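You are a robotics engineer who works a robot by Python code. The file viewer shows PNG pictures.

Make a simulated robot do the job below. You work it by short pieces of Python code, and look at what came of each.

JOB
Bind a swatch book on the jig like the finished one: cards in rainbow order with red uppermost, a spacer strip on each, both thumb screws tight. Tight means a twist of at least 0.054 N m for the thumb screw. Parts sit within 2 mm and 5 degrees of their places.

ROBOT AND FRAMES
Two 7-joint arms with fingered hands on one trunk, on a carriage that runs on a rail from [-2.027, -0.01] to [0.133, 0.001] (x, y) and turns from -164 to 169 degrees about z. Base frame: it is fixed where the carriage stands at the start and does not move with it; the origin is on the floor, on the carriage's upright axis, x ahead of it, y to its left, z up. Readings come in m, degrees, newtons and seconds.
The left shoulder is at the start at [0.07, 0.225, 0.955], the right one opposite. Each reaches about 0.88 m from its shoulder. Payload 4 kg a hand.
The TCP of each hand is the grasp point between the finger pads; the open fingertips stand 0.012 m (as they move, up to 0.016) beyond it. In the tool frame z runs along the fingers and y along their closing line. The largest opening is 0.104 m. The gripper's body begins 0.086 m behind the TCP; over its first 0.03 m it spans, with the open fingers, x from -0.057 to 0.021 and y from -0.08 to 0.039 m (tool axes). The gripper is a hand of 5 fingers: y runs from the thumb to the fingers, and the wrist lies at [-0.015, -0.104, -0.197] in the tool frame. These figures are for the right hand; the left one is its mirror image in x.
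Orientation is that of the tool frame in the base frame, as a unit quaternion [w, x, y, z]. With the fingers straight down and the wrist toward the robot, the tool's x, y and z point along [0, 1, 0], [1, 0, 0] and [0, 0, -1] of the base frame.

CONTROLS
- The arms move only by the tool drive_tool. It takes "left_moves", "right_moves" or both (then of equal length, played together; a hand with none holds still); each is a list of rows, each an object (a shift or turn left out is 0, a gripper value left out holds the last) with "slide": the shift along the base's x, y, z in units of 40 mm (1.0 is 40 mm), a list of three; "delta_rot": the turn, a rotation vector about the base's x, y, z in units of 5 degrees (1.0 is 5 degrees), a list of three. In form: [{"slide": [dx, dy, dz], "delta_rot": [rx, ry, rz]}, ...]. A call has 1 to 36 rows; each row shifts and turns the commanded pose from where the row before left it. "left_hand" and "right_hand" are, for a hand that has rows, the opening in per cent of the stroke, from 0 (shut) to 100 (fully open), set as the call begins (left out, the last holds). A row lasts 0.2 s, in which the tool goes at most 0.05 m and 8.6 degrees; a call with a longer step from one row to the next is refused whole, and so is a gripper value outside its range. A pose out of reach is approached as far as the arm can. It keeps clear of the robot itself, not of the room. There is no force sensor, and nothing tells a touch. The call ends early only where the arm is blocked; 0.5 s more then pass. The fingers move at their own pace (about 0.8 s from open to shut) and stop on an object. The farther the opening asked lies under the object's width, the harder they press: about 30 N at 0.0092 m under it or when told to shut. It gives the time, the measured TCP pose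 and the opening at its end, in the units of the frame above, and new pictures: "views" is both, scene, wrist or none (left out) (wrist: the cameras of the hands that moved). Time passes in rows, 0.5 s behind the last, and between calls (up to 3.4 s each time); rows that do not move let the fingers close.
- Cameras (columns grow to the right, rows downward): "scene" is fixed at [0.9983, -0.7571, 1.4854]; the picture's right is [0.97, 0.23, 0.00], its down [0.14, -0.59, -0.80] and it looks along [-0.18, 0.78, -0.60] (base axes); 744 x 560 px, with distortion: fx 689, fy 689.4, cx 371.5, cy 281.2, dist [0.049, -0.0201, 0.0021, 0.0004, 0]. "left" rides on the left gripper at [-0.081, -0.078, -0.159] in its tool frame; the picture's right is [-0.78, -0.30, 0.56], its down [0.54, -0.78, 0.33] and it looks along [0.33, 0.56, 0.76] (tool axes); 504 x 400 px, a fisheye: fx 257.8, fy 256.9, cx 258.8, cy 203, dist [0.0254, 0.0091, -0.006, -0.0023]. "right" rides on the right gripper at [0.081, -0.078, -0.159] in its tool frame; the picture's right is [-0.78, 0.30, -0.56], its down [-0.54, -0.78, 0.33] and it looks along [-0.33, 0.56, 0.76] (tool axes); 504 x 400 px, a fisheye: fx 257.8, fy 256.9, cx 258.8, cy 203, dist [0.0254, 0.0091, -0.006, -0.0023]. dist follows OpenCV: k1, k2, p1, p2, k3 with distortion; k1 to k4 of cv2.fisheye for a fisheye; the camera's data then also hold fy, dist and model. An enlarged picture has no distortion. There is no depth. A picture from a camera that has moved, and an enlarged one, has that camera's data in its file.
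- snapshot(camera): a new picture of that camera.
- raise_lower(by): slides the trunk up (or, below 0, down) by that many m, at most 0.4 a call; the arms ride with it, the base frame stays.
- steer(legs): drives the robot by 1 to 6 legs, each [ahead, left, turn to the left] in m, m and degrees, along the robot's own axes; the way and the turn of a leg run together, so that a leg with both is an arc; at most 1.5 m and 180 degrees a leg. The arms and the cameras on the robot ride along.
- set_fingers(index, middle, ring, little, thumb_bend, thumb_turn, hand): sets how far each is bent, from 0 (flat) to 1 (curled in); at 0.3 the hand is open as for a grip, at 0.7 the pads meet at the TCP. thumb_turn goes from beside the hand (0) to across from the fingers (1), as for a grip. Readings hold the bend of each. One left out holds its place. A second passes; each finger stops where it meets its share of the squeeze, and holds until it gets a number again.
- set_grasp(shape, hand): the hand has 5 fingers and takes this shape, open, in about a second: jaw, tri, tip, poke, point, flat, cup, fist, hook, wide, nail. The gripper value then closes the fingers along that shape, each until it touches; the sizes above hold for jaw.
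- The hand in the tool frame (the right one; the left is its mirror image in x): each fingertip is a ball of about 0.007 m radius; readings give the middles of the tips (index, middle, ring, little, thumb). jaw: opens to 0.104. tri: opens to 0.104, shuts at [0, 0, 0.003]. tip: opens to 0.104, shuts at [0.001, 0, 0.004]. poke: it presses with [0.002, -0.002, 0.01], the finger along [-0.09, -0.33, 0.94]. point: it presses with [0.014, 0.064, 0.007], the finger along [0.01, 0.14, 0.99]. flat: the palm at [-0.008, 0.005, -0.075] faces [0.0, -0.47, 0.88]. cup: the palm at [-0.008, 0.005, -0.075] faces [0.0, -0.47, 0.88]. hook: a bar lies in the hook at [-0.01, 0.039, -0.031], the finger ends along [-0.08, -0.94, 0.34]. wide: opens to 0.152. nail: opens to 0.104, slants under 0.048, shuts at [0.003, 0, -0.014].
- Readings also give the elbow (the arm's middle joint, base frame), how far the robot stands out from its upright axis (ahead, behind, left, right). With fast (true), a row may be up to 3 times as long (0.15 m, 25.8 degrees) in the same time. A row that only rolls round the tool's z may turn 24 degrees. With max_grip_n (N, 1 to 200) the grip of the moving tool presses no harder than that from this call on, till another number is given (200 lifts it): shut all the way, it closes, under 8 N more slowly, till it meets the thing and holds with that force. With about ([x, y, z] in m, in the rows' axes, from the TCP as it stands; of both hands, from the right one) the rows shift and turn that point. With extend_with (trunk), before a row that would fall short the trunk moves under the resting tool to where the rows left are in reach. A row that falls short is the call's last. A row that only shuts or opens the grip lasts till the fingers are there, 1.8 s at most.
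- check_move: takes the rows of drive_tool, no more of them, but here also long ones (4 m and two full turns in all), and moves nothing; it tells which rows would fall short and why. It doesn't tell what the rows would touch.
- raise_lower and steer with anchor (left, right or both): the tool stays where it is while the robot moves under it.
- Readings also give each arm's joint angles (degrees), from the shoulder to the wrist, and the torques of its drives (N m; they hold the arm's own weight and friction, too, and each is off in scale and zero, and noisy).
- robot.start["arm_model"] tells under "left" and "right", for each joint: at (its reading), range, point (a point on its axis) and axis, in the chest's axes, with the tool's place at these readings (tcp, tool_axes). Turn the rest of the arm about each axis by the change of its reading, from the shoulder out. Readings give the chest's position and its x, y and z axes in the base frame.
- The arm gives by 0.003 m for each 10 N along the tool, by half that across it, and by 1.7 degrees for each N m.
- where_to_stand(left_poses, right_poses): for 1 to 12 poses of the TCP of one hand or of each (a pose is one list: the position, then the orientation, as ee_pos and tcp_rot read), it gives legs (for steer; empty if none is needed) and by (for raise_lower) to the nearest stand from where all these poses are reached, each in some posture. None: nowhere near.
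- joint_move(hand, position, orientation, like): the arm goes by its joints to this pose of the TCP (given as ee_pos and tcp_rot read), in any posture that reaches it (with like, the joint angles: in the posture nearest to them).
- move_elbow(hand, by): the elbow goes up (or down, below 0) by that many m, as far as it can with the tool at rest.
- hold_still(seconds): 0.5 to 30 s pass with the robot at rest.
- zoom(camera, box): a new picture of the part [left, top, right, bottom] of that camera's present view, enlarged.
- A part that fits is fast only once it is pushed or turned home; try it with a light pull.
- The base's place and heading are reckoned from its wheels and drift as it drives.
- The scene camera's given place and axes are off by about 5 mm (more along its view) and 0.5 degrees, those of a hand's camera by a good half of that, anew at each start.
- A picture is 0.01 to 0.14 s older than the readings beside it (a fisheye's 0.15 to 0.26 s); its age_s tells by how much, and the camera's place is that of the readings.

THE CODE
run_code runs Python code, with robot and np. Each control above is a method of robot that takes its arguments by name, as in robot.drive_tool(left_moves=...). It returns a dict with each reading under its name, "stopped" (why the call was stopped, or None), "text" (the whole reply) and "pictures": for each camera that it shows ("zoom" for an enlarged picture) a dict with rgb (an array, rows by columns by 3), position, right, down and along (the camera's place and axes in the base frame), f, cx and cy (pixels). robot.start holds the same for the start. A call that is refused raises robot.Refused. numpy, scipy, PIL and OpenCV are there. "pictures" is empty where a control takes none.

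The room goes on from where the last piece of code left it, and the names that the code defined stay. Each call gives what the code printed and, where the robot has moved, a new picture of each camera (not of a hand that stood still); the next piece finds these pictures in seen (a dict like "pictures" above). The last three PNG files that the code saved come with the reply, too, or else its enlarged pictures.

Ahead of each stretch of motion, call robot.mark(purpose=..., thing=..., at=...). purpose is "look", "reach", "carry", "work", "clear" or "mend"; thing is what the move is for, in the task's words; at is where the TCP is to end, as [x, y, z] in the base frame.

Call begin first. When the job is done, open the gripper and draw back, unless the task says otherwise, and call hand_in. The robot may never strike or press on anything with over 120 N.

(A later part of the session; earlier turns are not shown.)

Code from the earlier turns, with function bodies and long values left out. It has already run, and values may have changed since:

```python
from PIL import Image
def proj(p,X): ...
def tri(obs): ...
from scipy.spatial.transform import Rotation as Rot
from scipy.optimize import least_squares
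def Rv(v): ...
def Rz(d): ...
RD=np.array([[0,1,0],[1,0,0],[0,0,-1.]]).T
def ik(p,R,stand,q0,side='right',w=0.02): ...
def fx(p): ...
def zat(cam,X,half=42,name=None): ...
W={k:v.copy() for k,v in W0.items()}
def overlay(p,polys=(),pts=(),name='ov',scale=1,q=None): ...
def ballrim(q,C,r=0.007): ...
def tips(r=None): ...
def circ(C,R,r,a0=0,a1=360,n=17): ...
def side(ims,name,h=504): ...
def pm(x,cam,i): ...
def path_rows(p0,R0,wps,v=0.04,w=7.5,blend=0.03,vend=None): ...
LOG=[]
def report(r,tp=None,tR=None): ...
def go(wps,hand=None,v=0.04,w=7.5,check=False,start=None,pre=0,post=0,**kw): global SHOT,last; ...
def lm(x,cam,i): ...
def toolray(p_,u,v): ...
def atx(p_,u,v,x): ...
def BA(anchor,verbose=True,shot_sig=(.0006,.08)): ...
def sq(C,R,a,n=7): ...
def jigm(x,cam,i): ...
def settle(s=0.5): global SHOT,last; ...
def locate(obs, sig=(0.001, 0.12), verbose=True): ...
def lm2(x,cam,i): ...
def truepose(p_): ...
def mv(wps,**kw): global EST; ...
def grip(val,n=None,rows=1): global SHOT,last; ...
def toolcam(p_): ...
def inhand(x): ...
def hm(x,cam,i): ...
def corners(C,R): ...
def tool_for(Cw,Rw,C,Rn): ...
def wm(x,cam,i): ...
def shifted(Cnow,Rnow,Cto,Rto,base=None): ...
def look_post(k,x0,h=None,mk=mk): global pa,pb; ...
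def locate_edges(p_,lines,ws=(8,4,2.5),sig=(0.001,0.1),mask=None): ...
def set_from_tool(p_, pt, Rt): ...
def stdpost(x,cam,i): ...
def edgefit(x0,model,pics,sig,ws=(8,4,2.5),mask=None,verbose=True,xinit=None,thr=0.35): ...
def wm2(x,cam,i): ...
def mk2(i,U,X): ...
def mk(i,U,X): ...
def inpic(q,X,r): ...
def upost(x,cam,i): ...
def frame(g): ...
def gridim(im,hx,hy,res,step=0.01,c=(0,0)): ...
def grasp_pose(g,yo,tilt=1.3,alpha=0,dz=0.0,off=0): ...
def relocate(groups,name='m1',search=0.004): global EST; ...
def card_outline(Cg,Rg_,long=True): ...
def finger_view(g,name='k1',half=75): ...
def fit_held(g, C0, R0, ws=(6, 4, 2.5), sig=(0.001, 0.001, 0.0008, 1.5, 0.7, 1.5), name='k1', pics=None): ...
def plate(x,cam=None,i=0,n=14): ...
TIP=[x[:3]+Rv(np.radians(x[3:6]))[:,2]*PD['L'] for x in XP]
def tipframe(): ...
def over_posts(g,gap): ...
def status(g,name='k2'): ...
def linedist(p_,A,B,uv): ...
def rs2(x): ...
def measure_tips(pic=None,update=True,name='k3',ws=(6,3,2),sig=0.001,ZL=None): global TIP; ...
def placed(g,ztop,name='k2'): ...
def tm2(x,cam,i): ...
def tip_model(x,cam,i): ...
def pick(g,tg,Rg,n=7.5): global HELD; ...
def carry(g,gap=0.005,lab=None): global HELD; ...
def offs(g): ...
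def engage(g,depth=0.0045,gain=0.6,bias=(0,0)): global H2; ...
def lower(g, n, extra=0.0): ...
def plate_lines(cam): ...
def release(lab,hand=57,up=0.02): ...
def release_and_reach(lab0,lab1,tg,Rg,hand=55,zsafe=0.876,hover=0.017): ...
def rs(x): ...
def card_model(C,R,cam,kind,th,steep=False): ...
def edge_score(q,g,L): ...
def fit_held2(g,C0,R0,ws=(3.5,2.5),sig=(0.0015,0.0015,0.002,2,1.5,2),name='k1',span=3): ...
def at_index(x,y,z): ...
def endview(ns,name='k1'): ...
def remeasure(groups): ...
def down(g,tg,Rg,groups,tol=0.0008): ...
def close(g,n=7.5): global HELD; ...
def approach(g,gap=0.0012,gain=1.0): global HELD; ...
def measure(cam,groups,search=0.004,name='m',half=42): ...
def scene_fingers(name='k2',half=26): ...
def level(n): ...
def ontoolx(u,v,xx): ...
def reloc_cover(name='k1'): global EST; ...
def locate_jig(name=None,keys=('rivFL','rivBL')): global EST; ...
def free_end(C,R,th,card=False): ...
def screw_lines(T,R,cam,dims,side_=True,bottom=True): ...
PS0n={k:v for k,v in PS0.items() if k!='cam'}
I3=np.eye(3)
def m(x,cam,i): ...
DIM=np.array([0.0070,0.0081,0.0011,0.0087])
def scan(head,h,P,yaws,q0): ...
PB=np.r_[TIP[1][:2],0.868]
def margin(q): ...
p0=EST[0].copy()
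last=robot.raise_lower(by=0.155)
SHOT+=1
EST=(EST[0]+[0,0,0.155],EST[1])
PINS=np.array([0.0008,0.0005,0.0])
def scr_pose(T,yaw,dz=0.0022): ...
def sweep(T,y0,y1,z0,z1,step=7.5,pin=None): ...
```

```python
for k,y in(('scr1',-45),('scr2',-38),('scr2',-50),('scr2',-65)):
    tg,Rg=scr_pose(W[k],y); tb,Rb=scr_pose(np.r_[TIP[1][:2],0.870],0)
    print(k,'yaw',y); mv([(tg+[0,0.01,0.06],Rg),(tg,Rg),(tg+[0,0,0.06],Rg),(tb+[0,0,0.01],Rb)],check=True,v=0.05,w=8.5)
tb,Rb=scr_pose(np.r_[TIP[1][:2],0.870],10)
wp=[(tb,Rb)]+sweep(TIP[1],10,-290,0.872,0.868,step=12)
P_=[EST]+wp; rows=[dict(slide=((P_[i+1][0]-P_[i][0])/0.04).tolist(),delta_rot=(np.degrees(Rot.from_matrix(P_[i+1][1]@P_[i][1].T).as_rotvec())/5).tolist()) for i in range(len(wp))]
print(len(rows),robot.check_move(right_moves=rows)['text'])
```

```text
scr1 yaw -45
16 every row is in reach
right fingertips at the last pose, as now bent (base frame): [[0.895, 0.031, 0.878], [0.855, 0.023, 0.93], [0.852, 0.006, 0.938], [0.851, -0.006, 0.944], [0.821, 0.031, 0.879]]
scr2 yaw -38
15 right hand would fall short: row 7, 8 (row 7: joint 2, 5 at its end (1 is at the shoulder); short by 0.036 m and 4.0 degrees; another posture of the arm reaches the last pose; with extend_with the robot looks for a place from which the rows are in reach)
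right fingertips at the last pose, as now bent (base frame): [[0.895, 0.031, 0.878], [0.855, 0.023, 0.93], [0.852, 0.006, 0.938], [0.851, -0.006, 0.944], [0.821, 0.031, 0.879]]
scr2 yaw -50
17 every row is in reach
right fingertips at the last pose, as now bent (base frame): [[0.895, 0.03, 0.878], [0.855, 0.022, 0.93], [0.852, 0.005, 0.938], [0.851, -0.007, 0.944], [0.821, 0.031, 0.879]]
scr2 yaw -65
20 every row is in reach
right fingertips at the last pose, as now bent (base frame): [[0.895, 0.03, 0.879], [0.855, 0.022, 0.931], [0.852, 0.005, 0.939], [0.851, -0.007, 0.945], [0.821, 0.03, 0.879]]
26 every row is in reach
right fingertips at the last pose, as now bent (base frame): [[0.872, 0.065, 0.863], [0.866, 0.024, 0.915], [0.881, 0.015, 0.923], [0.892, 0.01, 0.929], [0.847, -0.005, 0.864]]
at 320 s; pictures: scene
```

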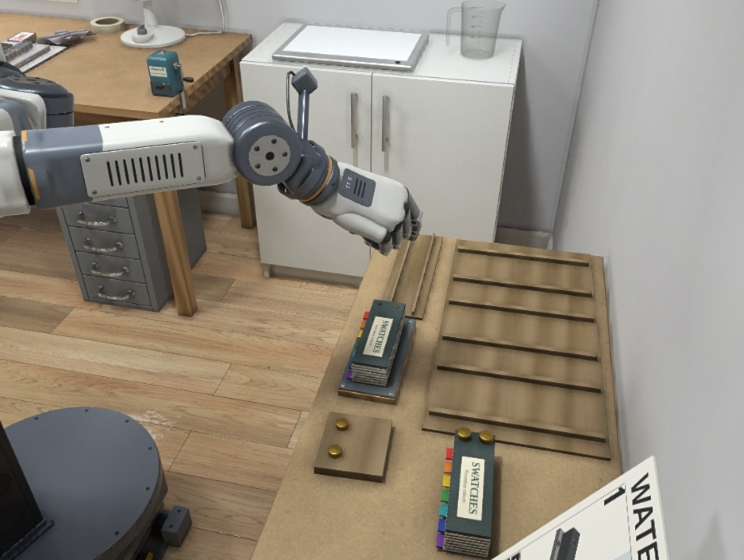

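```python
YP=-48
tg,Rg=scr_pose(W['scr1'],YP)
robot.mark(purpose='reach',thing='thumb screw',at=tg.round(4).tolist())
mv([(tg+[0.003,0.02,0.075],Rg,0.04),(tg+[0,0,0.028],Rg,0.025),(tg+[0,0,0.015],Rg,0.008)],hand=24,post=1,w=8); settle()
locate_jig('m1',keys=('rivBL','rivBR','rivFL','rivFR'))
p1=zat('right',W['scr1']+[0,0,0.004],45); p2=zat('scene',W['scr1']+[0,-0.01,0.008],28)
T=EST[0]+(np.array(last['right_fingertips'])+[0,0.001,0])@EST[1].T
side([overlay(p_,screw_lines(W['scr1'],I3,fx(p_)['position'],DIM)+screw_lines(W['scr2'],I3,fx(p_)['position'],DIM)+[ballrim(fx(p_),T[i],r_) for i,r_ in((0,.007),(4,.008))],name=None) for p_ in(p1,p2)],'k1',h=600)
```

```text
t322.6 pos [ 0.8309 -0.1795  0.8412] err mm [ 1.6 -1.   0.1] deg [-0.28 -0.23  0.31] w 0.0243 stopped None 
 q [60.2, 134.1, -98.1, 111.6, -122.4, 63.8, -66.5] chest z 1.111 tips [-0.0005, 0.0191, 0.0045] [-0.0007, -0.0212, 0.0041]
n 2 true-est mm [-0.3  0.8  0.2] [-0.2  -0.04  0.26] true-read [-1.5  1.7  0.2]
at 323 s; pictures: scene, right, m1.png, k1.png
```

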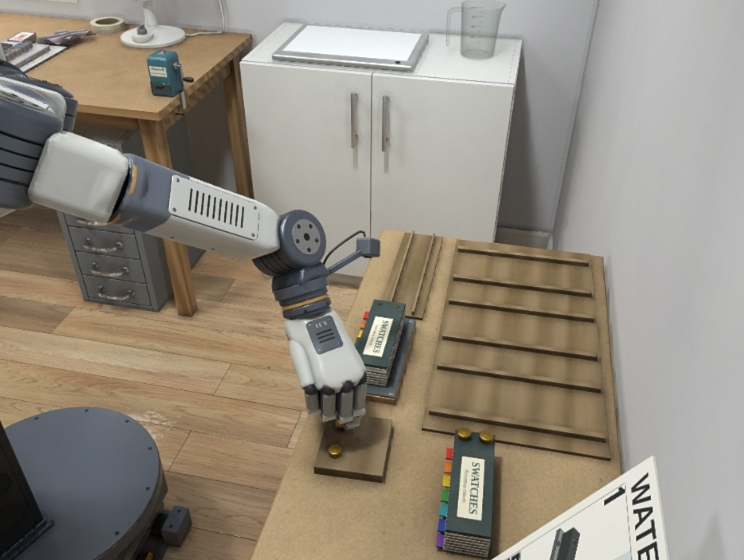

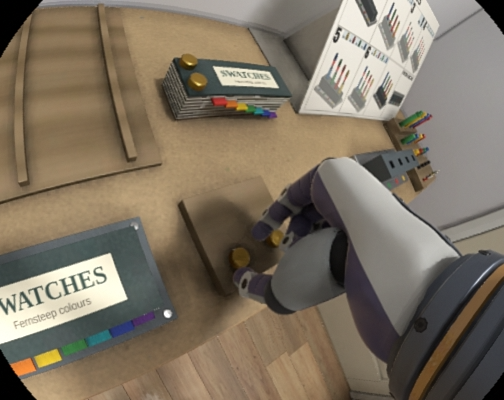

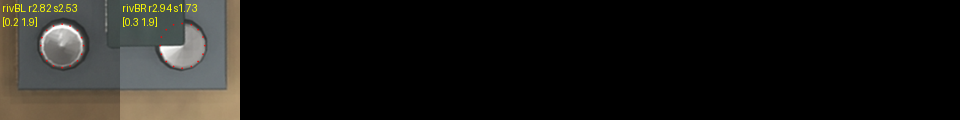

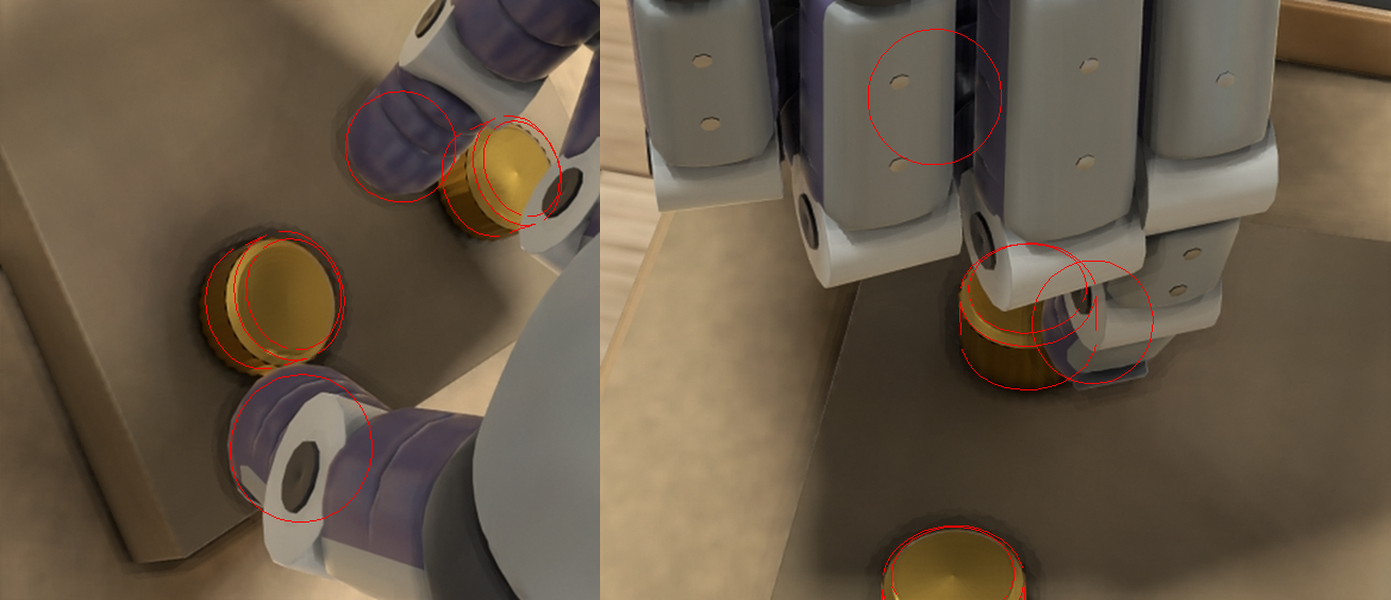

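```python
def nc(p_): q=fx(p_); return {k:v for k,v in q.items() if k!='cam'}
ph=nc(p1)
def m(x,cam,i): 
    L=screw_lines(x[0:3],I3,cam,DIM)
    return L+(screw_lines(x[3:6],I3,cam,DIM) if i==0 else [circ(x[3:6]-[0,0,DIM[3]],I3,DIM[1],20,170,16),circ(x[3:6]-[0,0,DIM[2]],I3,DIM[1],20,170,16),circ(x[3:6],I3,DIM[0],20,170,16)])
d1=(W['scr1']-PS0n['position']); d1/=-d1[2]; 
x=edgefit(np.r_[W['scr1'],W['scr2']],m,[PS0n,ph],[.002]*6,ws=(7,4,2.5),thr=0.2,xinit=np.r_[W['scr1']+d1*0.0006,W['scr2']+d1*0.0006]); print(x.round(5))
side([overlay(p_,m(x,p_['position'],i),name=None,q=p_) for i,p_ in enumerate([PS0n,ph])],'k1',h=600)
print('block corners',tri([(ph,133*504/600,563*504/600),(PS0n,262,-20)]) )
```

```text
edges [(196, 204), (142, 150)] med 0.68
[ 0.83   -0.1775  0.8228  0.8328 -0.2214  0.8229]
block corners (array([ 0.8068, -0.1522,  0.8097]), [0.0014, 0.0014])
at 323 s; pictures: k1.png
```

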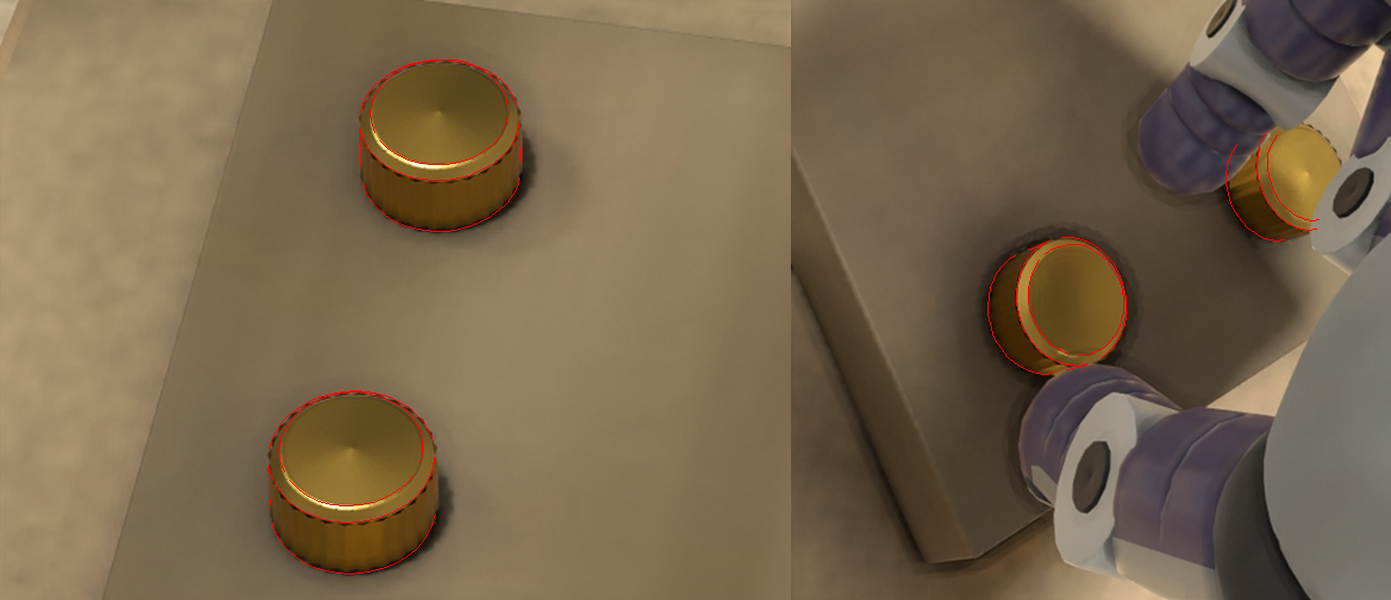

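```python
W['scr1']=x[0:3].copy(); W['scr2']=x[3:6].copy(); PINS=np.array([0.0005,0.0005,0.0])
tg,Rg=scr_pose(W['scr1'],YP,dz=0.0025)
mv([(tg+[0,0,0.007],Rg,0.006),(tg,Rg,0.004)],post=0); settle()
locate_jig(None,keys=('rivBL','rivBR'))
def screw_view(T,R=I3,name='k1',half=40,hs=26):
    p1=zat('right',T,half); p2=zat('scene',T+[0,0,-0.003],hs)
    F=EST[0]+(np.array(last['right_fingertips'])+[0,0.001,0])@EST[1].T
    side([overlay(p_,screw_lines(T,R,fx(p_)['position'],DIM)+[ballrim(fx(p_),F[i],r_) for i,r_ in((0,.007),(4,.008))],name=None) for p_ in(p1,p2)],name,h=560); return p1,p2
p1,p2=screw_view(W['scr1'])
print('screw top in tool',(EST[1].T@(W['scr1']-EST[0])*1e3).round(2),np.round(last['right_fingertips'],4)[[0,4]],last['right_joint torques'])
```

```text
t324.4 pos [ 0.8312 -0.1777  0.8268] err mm [ 1.9 -0.2  1.5] deg [ 0.19 -0.17 -0.42] w 0.0244 stopped None 
 q [62.1, 132.5, -101.0, 110.5, -124.0, 63.1, -64.9] chest z 1.1118 tips [-0.0005, 0.0191, 0.0045] [-0.0007, -0.0212, 0.0041]
n 2 true-est mm [0.9 0.1 1. ] [ 0.26 -0.05 -0.18] true-read [-1.1  0.4 -0.4]
screw top in tool [-0.25  0.02  3.49] [[-0.0005  0.0191  0.0045]
 [-0.0007 -0.0212  0.0041]] [-7.3, 8.06, 4.15, 0.11, -0.29, 0.47, 0.15]
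at 325 s; pictures: scene, right, k1.png
```

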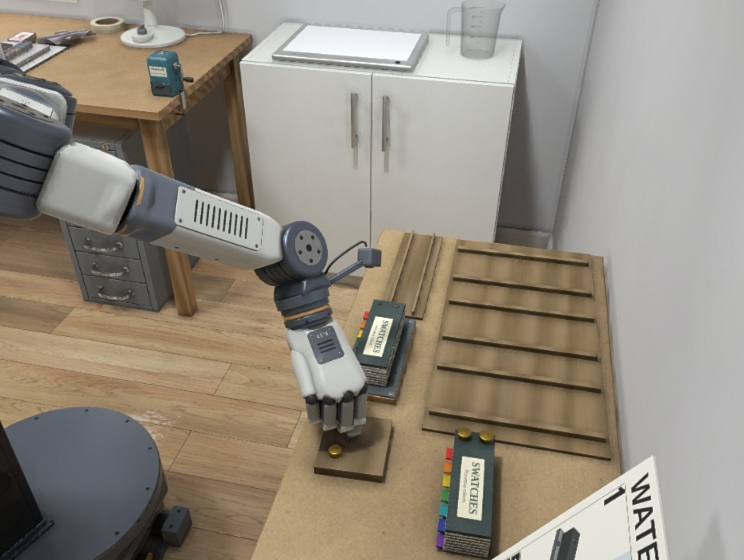

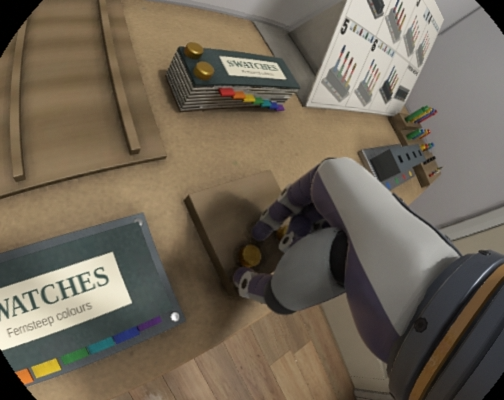

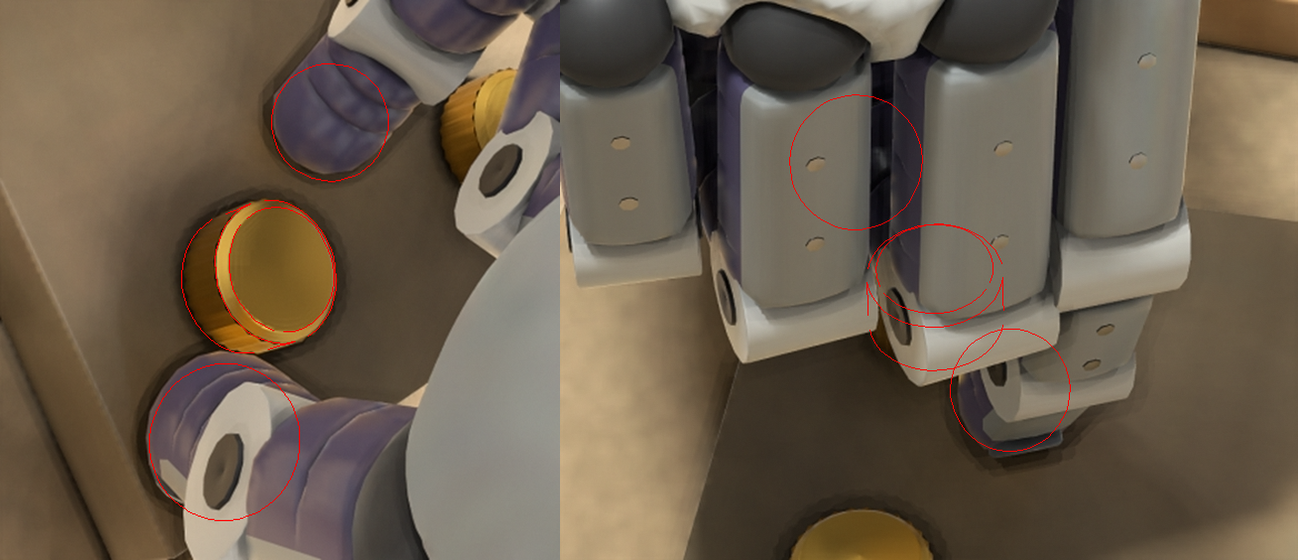

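```python
mv([(EST[0]+[0,0,-0.0014]+EST[1]@[-0.0005,0,0],None,0.002)]); settle()
locate_jig(None,keys=('rivBL','rivBR'))
p1,p2=screw_view(W['scr1'])
print('screw top in tool',(EST[1].T@(W['scr1']-EST[0])*1e3).round(2),np.round(last['right_fingertips'],4)[[0,4]],last['right_joint torques'])
```

```text
t325.3 pos [ 0.8313 -0.1778  0.8266] err mm [ 1.5 -0.1  1.7] deg [-0.24 -0.31 -0.13] w 0.0243 stopped None 
 q [62.0, 132.4, -101.1, 110.5, -124.2, 63.1, -64.6] chest z 1.1106 tips [-0.0005, 0.0191, 0.0045] [-0.0007, -0.0212, 0.0041]
n 2 true-est mm [0.4 0.3 1.2] [-0.   -0.09 -0.05] true-read [-1.   0.3 -0.3]
screw top in tool [-0.25 -0.05  3.31] [[-0.0005  0.0191  0.0045]
 [-0.0001 -0.0198  0.0033]] [-6.18, 6.85, 3.07, -0.38, 0.1, 0.32, 0.07]
at 326 s; pictures: scene, k1.png
```

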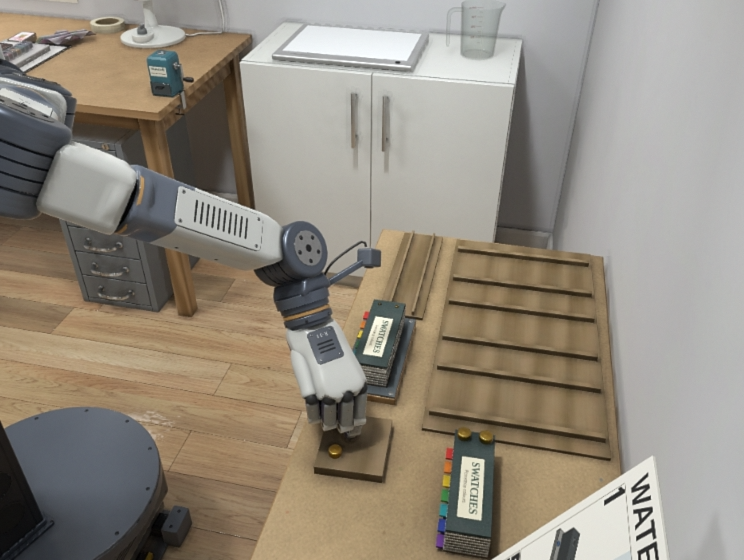

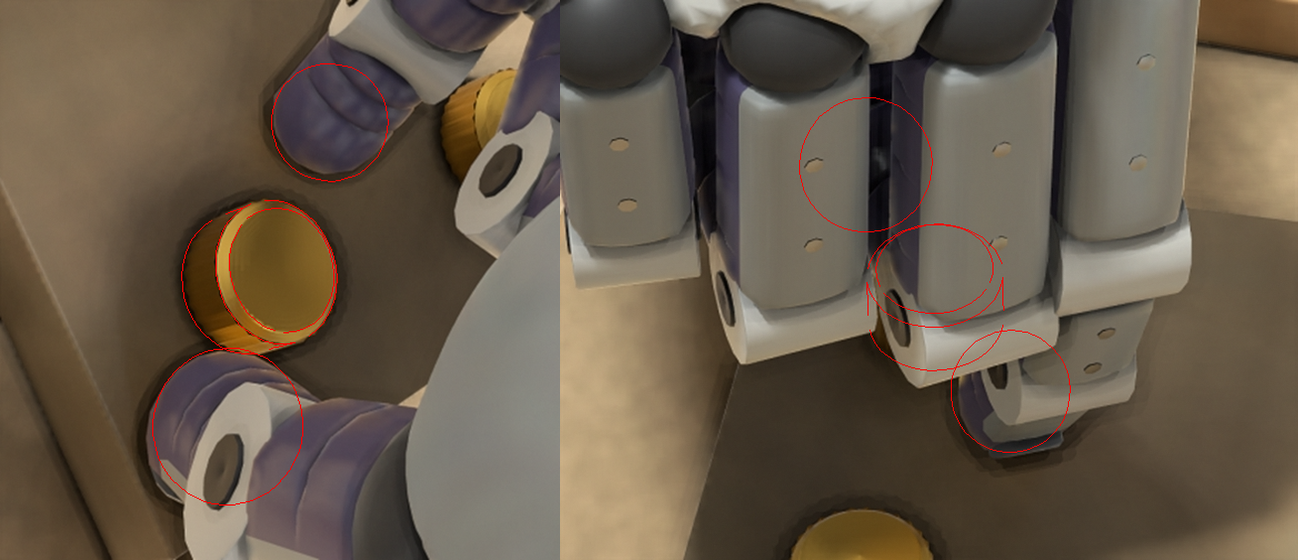

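```python
grip(0,7.5)
robot.mark(purpose='carry',thing='thumb screw',at=np.r_[TIP[1][:2],0.872].round(4).tolist())
mv([(EST[0]+[0,0,0.005],None,0.003)],post=1); settle()
locate_jig(None,keys=('rivBL','rivBR'))
def fit_screw(T0,R0=I3,pics=None,name='k1',sig=(0.0015,0.0015,0.0015,2,2),ws=(7,4,2.5),scene=False):
    pics=pics or [zat('right',T0,30)]+([zat('scene',T0+[0,0,-0.004],18)] if scene else [])
    def P_(x): return T0+x[:3],Rv(np.radians([x[3],x[4],0]))@R0
    def m(x,cam,i):
        T,R=P_(x); L=screw_lines(T,R,cam,DIM); return L
    F=EST[0]+(np.array(last['right_fingertips'])+[0,0.001,0])@EST[1].T
    def mask(i,U,X):
        q=fx(pics[i]); ok=np.ones(len(X),bool)
        for j,r_,up in((0,.0075,[0,0.008,-0.014]),(4,.0085,[0,-0.006,-0.016])):
            for t in(0,0.5,1):
                c=F[j]+EST[1]@np.array(up)*t; d=X-q['position']; n=np.linalg.norm(d,axis=1); d/=n[:,None]; s=(c-q['position'])@d.T
                dist=np.linalg.norm(q['position']+d*s[:,None]-c,axis=1); ok&=~((dist<r_+0.0003)&(s<n+0.003))
        return ok
    x=edgefit(np.zeros(5),m,pics,sig,ws=ws,thr=0.2,mask=mask); T,R=P_(x)
    print('screw shift',(x[:3]*1e3).round(2),'tilt',x[3:].round(1),'top in tool',(EST[1].T@(T-EST[0])*1e3).round(2),'axis',(R[:,2]*57.3).round(1)[:2])
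    if name: side([overlay(p_,m(x,fx(p_)['position'],i),name=None) for i,p_ in enumerate(pics)],name,h=560)
    return T,R
T,R=fit_screw(EST[0]+EST[1]@[-0.0002,0.0003,0.0033])
print(np.round(last['right_fingertips'],4)[[0,4]],last['right_joint torques'])
```

```text
t326.6 pos [ 0.8313 -0.1776  0.8268] err mm [ 1.1 -0.2  0.7] deg [-0.45 -0.3  -0.09] w 0.0116 stopped None 
 q [62.0, 132.5, -101.1, 110.5, -124.3, 63.2, -64.5] chest z 1.1106 tips [0.0001, 0.0158, 0.005] [0.0004, -0.0146, 0.0022]
t327.9 pos [ 0.8301 -0.1789  0.8301] err mm [-0.1 -1.5 -1. ] deg [-0.11  0.08 -0.19] w 0.0086 stopped None 
 q [61.7, 133.0, -100.3, 110.7, -123.2, 63.2, -65.6] chest z 1.1106 tips [0.0022, 0.0054, 0.0036] [0.0003, -0.0117, 0.0022]
n 2 true-est mm [-0.6 -0.5 -0.2] [ 0.09  0.27 -0.01] true-read [-0.6  1.   0.8]
edges [(13, 102)] med 0.61
screw shift [-0.34  0.41 -0.01] tilt [ 1.3 -0.5] top in tool [-0.18 -0.23  3.32] axis [-0.5 -1.3]
[[ 0.0012  0.0047  0.0037]
 [ 0.0003 -0.0117  0.0022]] [-6.66, 6.66, 3.94, 0.29, -0.07, 0.52, 0.06]
at 328 s; pictures: scene, right, k1.png
```

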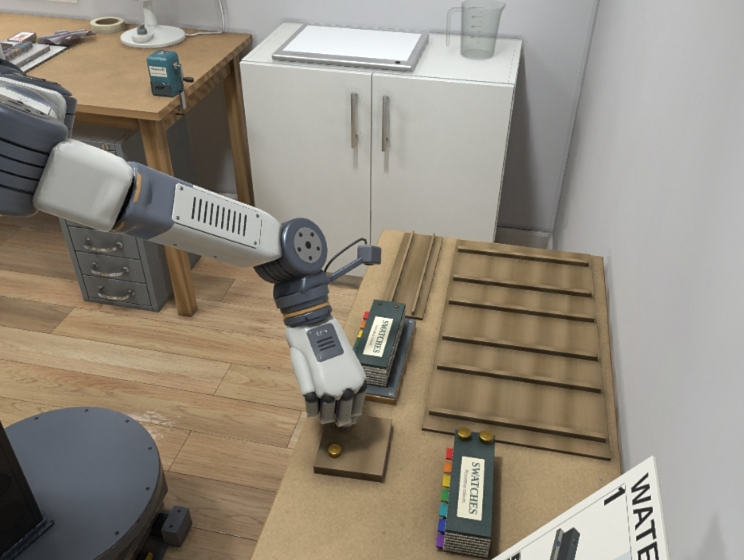

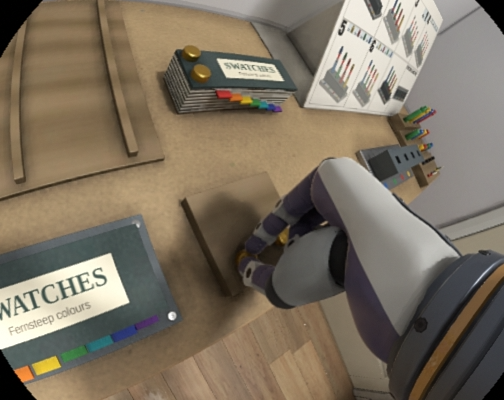

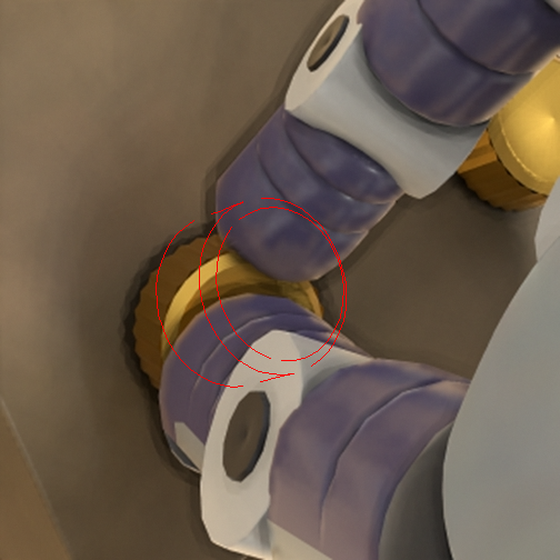

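```python
p1,p2=screw_view(W['scr1'],half=30,hs=22)
print(last['text'][last['text'].find('right_ee'):][:600])
print('screw top in tool',(EST[1].T@(W['scr1']-EST[0])*1e3).round(2))
for tp_,tR_,l in LOG[-3:]: print(l['clock'],l['right_width'],l['right_bend'],l['right_joint torques'])
```

```text
right_ee_pos: [0.8302, -0.179, 0.8302]
right_tcp_rot: [-0.001, 0.935, 0.355, 0.001]
right_width: 0.0064
right_shape: tip
right_bend: [0.7, 1.0, 1.0, 1.0, 0.65, 1.0]
right_fingertips: [[0.0012, 0.0047, 0.0037], [-0.0084, -0.0014, -0.0577], [-0.0244, -0.0053, -0.0637], [-0.0376, -0.0064, -0.0689], [0.0003, -0.0117, 0.0022]]
right_joint angles: [61.7, 133.0, -100.3, 110.6, -123.2, 63.2, -65.6]
right_joint torques: [-6.66, 6.66, 3.94, 0.29, -0.07, 0.52, 0.06]
right_elbow: [0.5477, -0.279, 1.213]
trunk travel left (down, up): [-0.605, 0.335]
robot x, y, heading: [0.1272, 0.0006, 70.6]
stands out: [
screw top in tool [ 0.56 -0.01  8.12]
324.4 0.0244 [0.6, 0.93, 0.95, 0.96, 0.6, 1.0] [-6.47, 6.81, 3.51, -0.71, -0.45, 0.46, 0.19]
325.3 0.0243 [0.6, 0.93, 0.95, 0.96, 0.6, 1.0] [-6.66, 5.6, 3.01, -0.16, -0.03, 0.41, 0.17]
327.9 0.0086 [0.7, 0.98, 0.99, 1.0, 0.65, 1.0] [-6.77, 7.18, 3.51, -1.31, -0.22, 0.51, 0.19]
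at 328 s; pictures: k1.png
```

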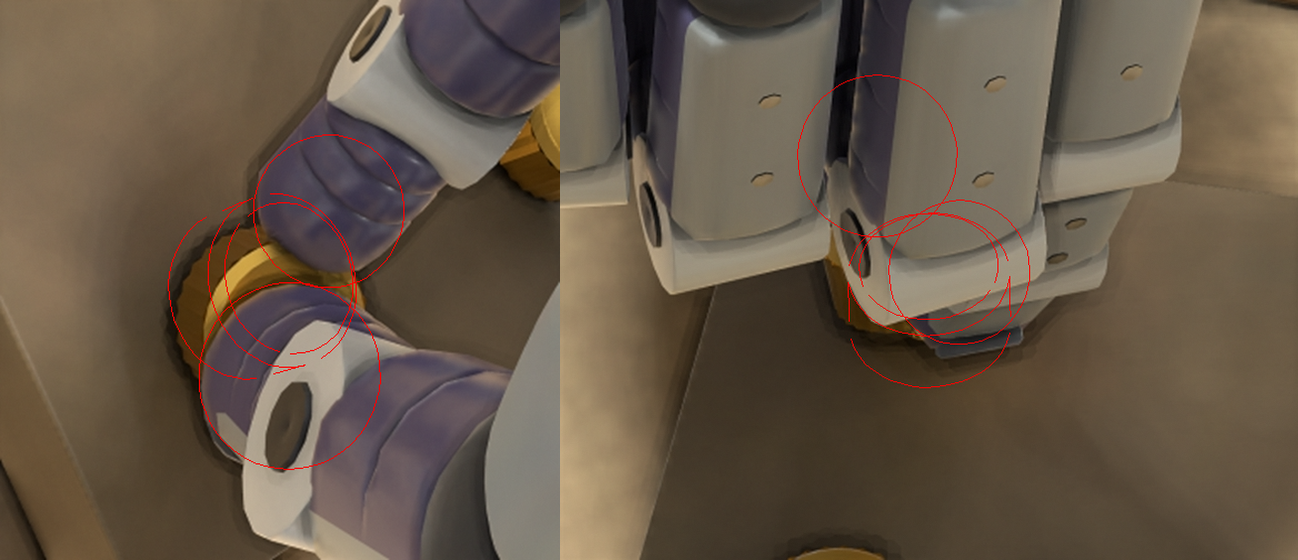

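```python
p2=zat('scene',np.array([0.835,-0.2,0.818]),34); p1=zat('right',W['scr1']+[0.005,-0.01,0],62)
side([overlay(p_,screw_lines(W['scr1'],I3,fx(p_)['position'],DIM)+screw_lines(W['scr2'],I3,fx(p_)['position'],DIM),name=None) for p_ in(p1,p2)],'k1',h=620)
p3=zat('right',W['scr1']+[0,0,0.003],20); p4=zat('scene',W['scr1']+[0,0,0.0],14)
side([Image.fromarray(np.clip(255*(p_['rgb']/255.)**0.65,0,255).astype(np.uint8)) for p_ in(p3,p4)],'k2',h=600)
```

```text
at 328 s; pictures: k1.png, k2.png
```

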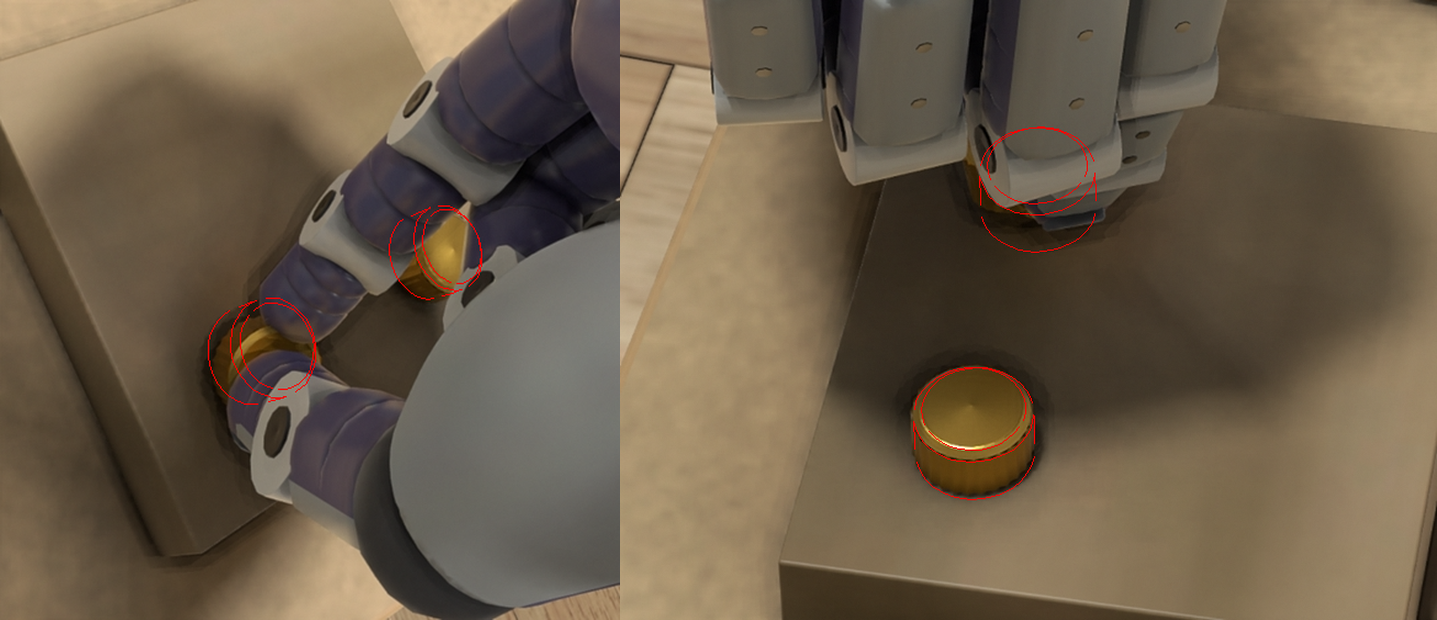

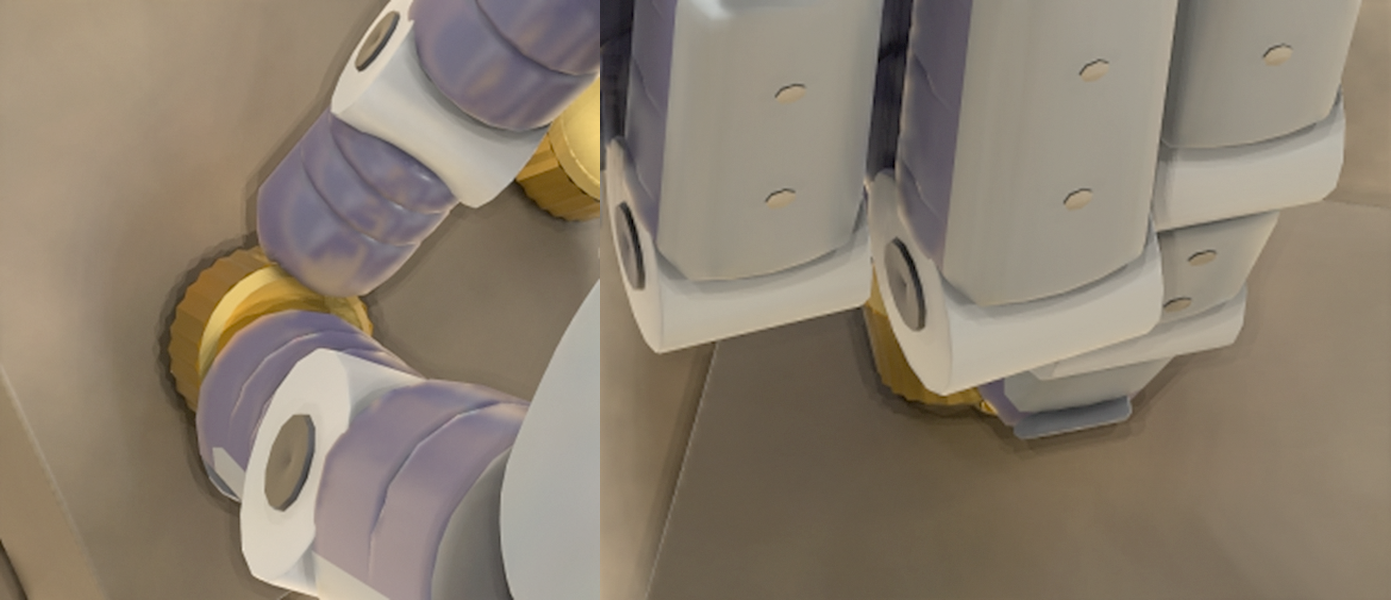

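```python
q3,q4=fx(p3),fx(p4); s3=504/600; s4=564/600
obs=[(q3,'b',np.array([(245,250),(205,270),(180,300),(170,340),(178,385),(195,412)])*s3),(q3,'u',np.array([(265,262),(230,285),(208,320),(199,365),(365,310),(375,338)])*s3),(q3,'t',np.array([(280,278),(245,295),(222,325),(213,358),(325,298),(352,320)])*s3),(q4,'b',(np.array([(878,365),(895,390),(930,403),(965,405)])-[600,0])*s4)]
def circles(x):
    T=W['scr1']+x[:3]*1e-3; R=Rv(np.radians([x[3],x[4],0])); return T,R,{'t':circ(T,R,DIM[0],n=200),'u':circ(T-R[:,2]*DIM[2],R,DIM[1],n=200),'b':circ(T-R[:,2]*DIM[3],R,DIM[1],n=200)}
def rs(x):
    c=circles(x)[2]; return np.concatenate([np.linalg.norm(proj(q,c[k])[None]-uv[:,None],axis=2).min(1) for q,k,uv in obs])
best=min((least_squares(rs,np.array([-2,2,z,a,a]),diff_step=None,x_scale=[1,1,1,5,5]) for z in(0.1,3) for a in(-5.,-15,-25)),key=lambda s:s.cost)
T,R,c=circles(best.x); print(best.x.round(1),np.sqrt(2*best.cost/22).round(1),'tilt',np.degrees(np.arccos(R[2,2])).round(1),'underside centre',((T-R[:,2]*DIM[3]-W['scr1']+[0,0,DIM[3]])*1e3).round(1),'lowest rim',((c['b'][:,2].min()-W['scr1'][2]+DIM[3])*1e3).round(1))
print('top in tool',(EST[1].T@(T-EST[0])*1e3).round(1),'axis in tool',(EST[1].T@R[:,2]).round(2))
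side([overlay(p_,list(c.values())+[np.array([T-R[:,2]*DIM[3],T-R[:,2]*(DIM[3]+0.006)])],name=None) for p_ in(p3,p4)],'k2',h=600)
```

```text
[ -4.2   3.9   2.4 -17.7 -14.9] 3.0 tilt 23.2 underside centre [-2.   1.3  3.1] lowest rim -0.1
top in tool [ 0.  -5.8  5.8] axis in tool [ 0.01 -0.4  -0.92]
at 328 s; pictures: k2.png
```

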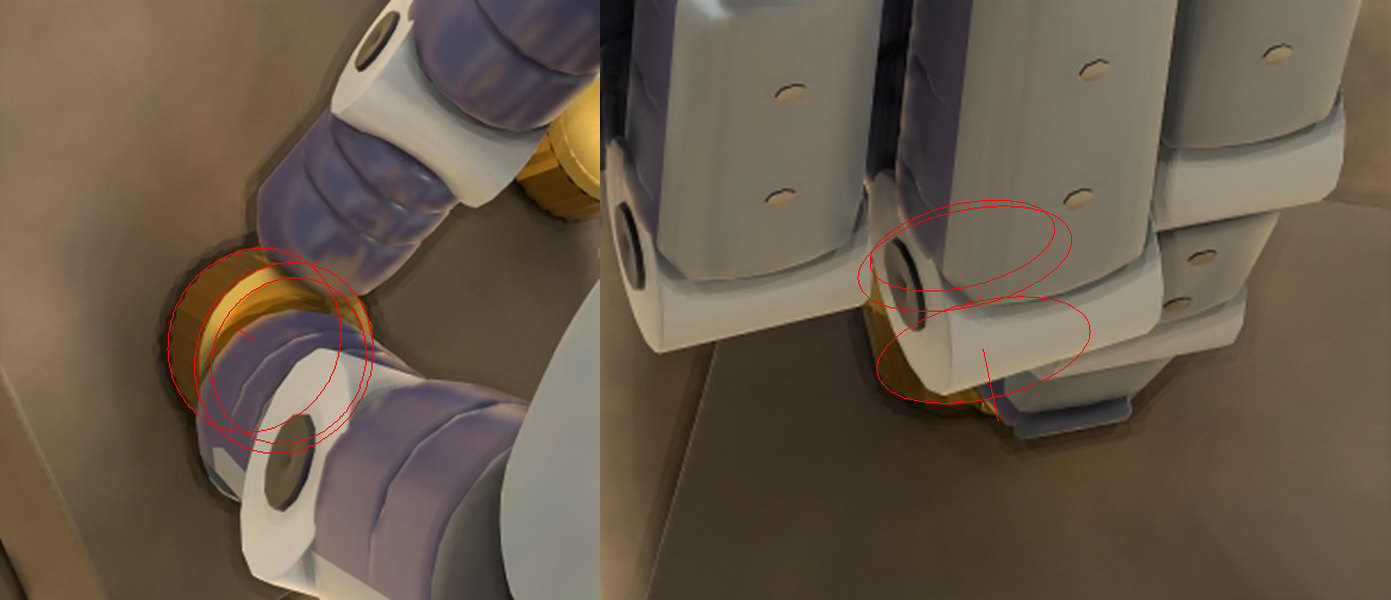

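```python
for i,(tp_,tR_,l) in enumerate(LOG):
    if i<45 or l['right_width']<0.03:
        F=np.array(l['right_fingertips']); print(i,l['clock'],l['right_shape'],'w',l['right_width'],'tipdist',round((F[0,1]-F[4,1])*1e3,1),'z',F[0,2],F[4,2],l['right_bend'][0],l['right_bend'][4],np.round(tp_,3))
print([k for k in last.keys()])
import re
print(set(re.sub(r'[-0-9.]+','#',ln) for tp_,tR_,l in LOG for ln in l['text'].split('\n')))
```

```text
0 5.7 tip w 0.0263 tipdist 42.9 z 0.0049 0.0029 0.58 0.6 [ 0.825 -0.06   0.915]
1 7.3 tip w 0.0201 tipdist 34.7 z 0.0037 0.0031 0.62 0.63 [ 0.839 -0.148  0.83 ]
2 8.8 tip w 0.0201 tipdist 34.7 z 0.0037 0.0031 0.62 0.63 [ 0.838 -0.144  0.816]
3 12.1 tip w 0.0012 tipdist 14.7 z 0.004 0.0027 0.68 0.71 [ 0.838 -0.141  0.848]
4 15.2 tip w 0.0012 tipdist 14.7 z 0.004 0.0027 0.68 0.71 [0.829 0.035 0.843]
5 16.1 tip w 0.0008 tipdist 16.2 z 0.0041 0.0026 0.69 0.7 [0.831 0.031 0.836]
6 16.8 tip w 0.0008 tipdist 16.2 z 0.0041 0.0026 0.69 0.7 [0.831 0.033 0.835]
7 17.9 tip w 0.0008 tipdist 16.2 z 0.0041 0.0026 0.69 0.7 [0.831 0.033 0.831]
8 20.2 tip w 0.0211 tipdist 37.0 z 0.0037 0.0033 0.61 0.62 [0.836 0.053 0.901]
9 23.1 tip w 0.0211 tipdist 37.0 z 0.0037 0.0033 0.61 0.62 [ 0.904 -0.275  0.86 ]
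10 24.5 tip w 0.0124 tipdist 27.0 z 0.0036 0.0029 0.66 0.65 [ 0.904 -0.275  0.84 ]
11 25.1 tip w 0.0141 tipdist 27.2 z 0.0044 0.0027 0.64 0.65 [ 0.905 -0.275  0.84 ]
12 29.6 tip w 0.0027 tipdist 15.6 z 0.0049 0.0019 0.7 0.68 [0.858 0.03  0.861]
13 31.0 tip w 0.0027 tipdist 15.6 z 0.0049 0.0019 0.7 0.68 [0.857 0.029 0.855]
14 32.0 tip w 0.0027 tipdist 15.6 z 0.0049 0.0019 0.7 0.68 [0.856 0.029 0.852]
15 33.8 tip w 0.0172 tipdist 32.6 z 0.0042 0.0029 0.62 0.63 [0.856 0.029 0.88 ]
16 35.5 tip w 0.0603 tipdist 74.3 z 0.0038 0.0027 0.46 0.48 [0.925 0.06  0.9  ]
17 43.7 tip w 0.0545 tipdist 68.6 z 0.0035 0.0027 0.49 0.5 [1.043 0.085 0.836]
18 44.8 tip w 0.0545 tipdist 68.6 z 0.0035 0.0027 0.49 0.5 [1.043 0.085 0.82 ]
19 47.7 tip w 0.0424 tipdist 58.1 z 0.0039 0.0031 0.53 0.54 [1.023 0.075 0.87 ]
20 49.8 tip w 0.0424 tipdist 58.1 z 0.0039 0.0031 0.53 0.54 [ 0.844 -0.029  0.866]
21 50.8 tip w 0.0424 tipdist 57.3 z 0.0039 0.0034 0.54 0.54 [ 0.844 -0.029  0.862]
22 52.5 tip w 0.0431 tipdist 57.1 z 0.0039 0.0028 0.53 0.54 [ 0.844 -0.029  0.854]
23 54.3 tip w 0.0431 tipdist 57.1 z 0.0039 0.0028 0.53 0.54 [ 0.845 -0.029  0.861]
24 57.1 tip w 0.0437 tipdist 57.1 z 0.0039 0.0028 0.53 0.53 [ 0.845 -0.029  0.828]
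25 59.4 tip w 0.0588 tipdist 71.9 z 0.0038 0.0027 0.47 0.47 [ 0.845 -0.029  0.848]
26 61.4 tip w 0.0588 tipdist 74.1 z 0.004 0.0027 0.47 0.47 [0.965 0.079 0.838]
27 63.1 tip w 0.0588 tipdist 74.1 z 0.004 0.0027 0.47 0.47 [0.965 0.079 0.82 ]
28 66.6 tip w 0.0428 tipdist 58.6 z 0.0044 0.0031 0.54 0.53 [ 0.845 -0.033  0.865]
29 67.9 tip w 0.0428 tipdist 58.6 z 0.0044 0.0031 0.54 0.53 [ 0.845 -0.034  0.861]
30 69.6 tip w 0.0428 tipdist 58.6 z 0.0044 0.0031 0.54 0.53 [ 0.845 -0.034  0.855]
31 71.6 tip w 0.0428 tipdist 58.6 z 0.0044 0.0031 0.54 0.53 [ 0.845 -0.034  0.828]
32 73.6 tip w 0.0571 tipdist 72.7 z 0.0039 0.0024 0.48 0.47 [ 0.845 -0.034  0.864]
33 75.6 tip w 0.0571 tipdist 72.7 z 0.0039 0.0024 0.48 0.47 [0.854 0.119 0.836]
34 77.2 tip w 0.0571 tipdist 72.7 z 0.0039 0.0024 0.48 0.47 [0.854 0.119 0.819]
35 81.0 tip w 0.0419 tipdist 58.4 z 0.0043 0.0028 0.56 0.52 [0.844 0.026 0.865]
36 82.2 tip w 0.0419 tipdist 58.4 z 0.0043 0.0028 0.56 0.52 [0.847 0.026 0.861]
37 84.1 tip w 0.0419 tipdist 58.4 z 0.0043 0.0028 0.56 0.52 [0.847 0.026 0.856]
38 86.5 tip w 0.0419 tipdist 58.4 z 0.0043 0.0028 0.56 0.52 [0.847 0.027 0.828]
39 88.5 tip w 0.0602 tipdist 74.8 z 0.0042 0.0036 0.47 0.46 [0.847 0.027 0.866]
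40 93.3 tip w 0.0603 tipdist 74.8 z 0.0042 0.0036 0.47 0.46 [ 1.125 -0.069  0.837]
41 95.0 tip w 0.0603 tipdist 74.8 z 0.0042 0.0036 0.47 0.46 [ 1.125 -0.069  0.82 ]
42 99.8 tip w 0.0349 tipdist 49.6 z 0.0034 0.0032 0.58 0.55 [ 0.845 -0.033  0.865]
43 101.9 tip w 0.0352 tipdist 49.6 z 0.0034 0.0032 0.58 0.55 [ 0.841 -0.033  0.868]
44 103.9 tip w 0.0352 tipdist 50.5 z 0.0034 0.0028 0.58 0.55 [ 0.841 -0.034  0.862]
45 106.6 tip w 0.0 tipdist 12.9 z 0.0037 0.0018 0.7 0.68 [ 0.84  -0.034  0.835]
46 108.3 tip w 0.0 tipdist 9.8 z 0.0043 0.0019 0.7 0.69 [ 0.841 -0.033  0.855]
71 165.1 tip w 0.0283 tipdist 34.2 z 0.0031 0.0016 0.65 0.58 [0.846 0.026 0.857]
72 168.0 tip w 0.0001 tipdist 10.3 z 0.0041 0.0029 0.7 0.7 [0.845 0.015 0.875]
140 322.6 tip w 0.0243 tipdist 40.3 z 0.0045 0.0041 0.6 0.6 [ 0.829 -0.179  0.841]
141 324.4 tip w 0.0244 tipdist 40.3 z 0.0045 0.0041 0.6 0.6 [ 0.829 -0.177  0.825]
142 325.3 tip w 0.0243 tipdist 40.3 z 0.0045 0.0041 0.6 0.6 [ 0.83  -0.178  0.825]
143 327.9 tip w 0.0086 tipdist 17.1 z 0.0036 0.0022 0.7 0.65 [ 0.83  -0.177  0.831]
['stopped', 'text', 'clock', 'left_ee_pos', 'left_tcp_rot', 'left_width', 'left_shape', 'left_bend', 'left_fingertips', 'left_joint angles', 'left_joint torques', 'left_elbow', 'right_ee_pos', 'right_tcp_rot', 'right_width', 'right_shape', 'right_bend', 'right_fingertips', 'right_joint angles', 'right_joint torques', 'right_elbow', 'trunk travel left (down, up)', 'robot x, y, heading', 'stands out', 'chest position', 'chest axes', 'pictures']
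{'left_ee_pos: [#, #, #]', 'right_joint angles: [#, #, #, #, #, #, #]', 'trunk travel left (down, up): [#, #]', 'left_width: #', 'chest position: [#, #, #]', 'left_elbow: [#, #, #]', 'right_elbow: [#, #, #]', 'left_joint angles: [#, #, #, #, #, #, #]', 'left_joint torques: [#, #, #, #, #, #, #]', 'stands out: [#, #, #, #]', 'right_width: #', 'left_tcp_rot: [#, #, #, #]', 'right_bend: [#, #, #, #, #, #]', 'left_fingertips: [[#, #, #], [#, #, #], [#, #, #], [#, #, #], [#, #, #]]', 'right_joint torques: [#, #, #, #, #, #, #]', 'clock: #', 'chest axes: [[#, #, #], [#, #, #], [#, #, #]]', 'right_ee_pos: [#, #, #]', 'right_shape: tip', 'right_fingertips: [[#, #, #], [#, #, #], [#, #, #], [#, #, #], [#, #, #]]', "right joints allow a turn about the tool's z of: [#, #]", 'right_tcp_rot: [#, #, #, #]', 'left_bend: [#, #, #, #, #, #]', 'left_shape: jaw', 'robot x, y, heading: [#, #, #]'}
at 328 s; pictures: none, as the robot has not moved
```

```python
robot.mark(purpose='mend',thing='thumb screw',at=EST[0].round(4).tolist())
grip(25,rows=2); settle()
locate_jig(None,keys=('rivBL','rivBR'))
p1,p2=screw_view(W['scr1'],half=36,hs=24)
print('screw top in tool',(EST[1].T@(W['scr1']-EST[0])*1e3).round(2),np.round(last['right_fingertips'],4)[[0,4]])
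```

```text
t329.9 pos [ 0.831  -0.1792  0.828 ] err mm [ 1.4 -1.2 -3. ] deg [-0.24 -0.08 -0.18] w 0.0273 stopped None 
 q [61.7, 132.9, -100.6, 110.7, -123.5, 63.1, -65.2] chest z 1.1108 tips [-0.0003, 0.0211, 0.0038] [-0.0005, -0.021, 0.0029]
n 2 true-est mm [ 0.1 -0.1 -2.4] [-0.12 -0.01  0.02] true-read [-1.2  1.1  0.4]
screw top in tool [ 0.58 -0.18  5.7 ] [[ 0.0003  0.02    0.0039]
 [-0.0005 -0.021   0.0029]]
at 330 s; pictures: scene, right, k1.png
```

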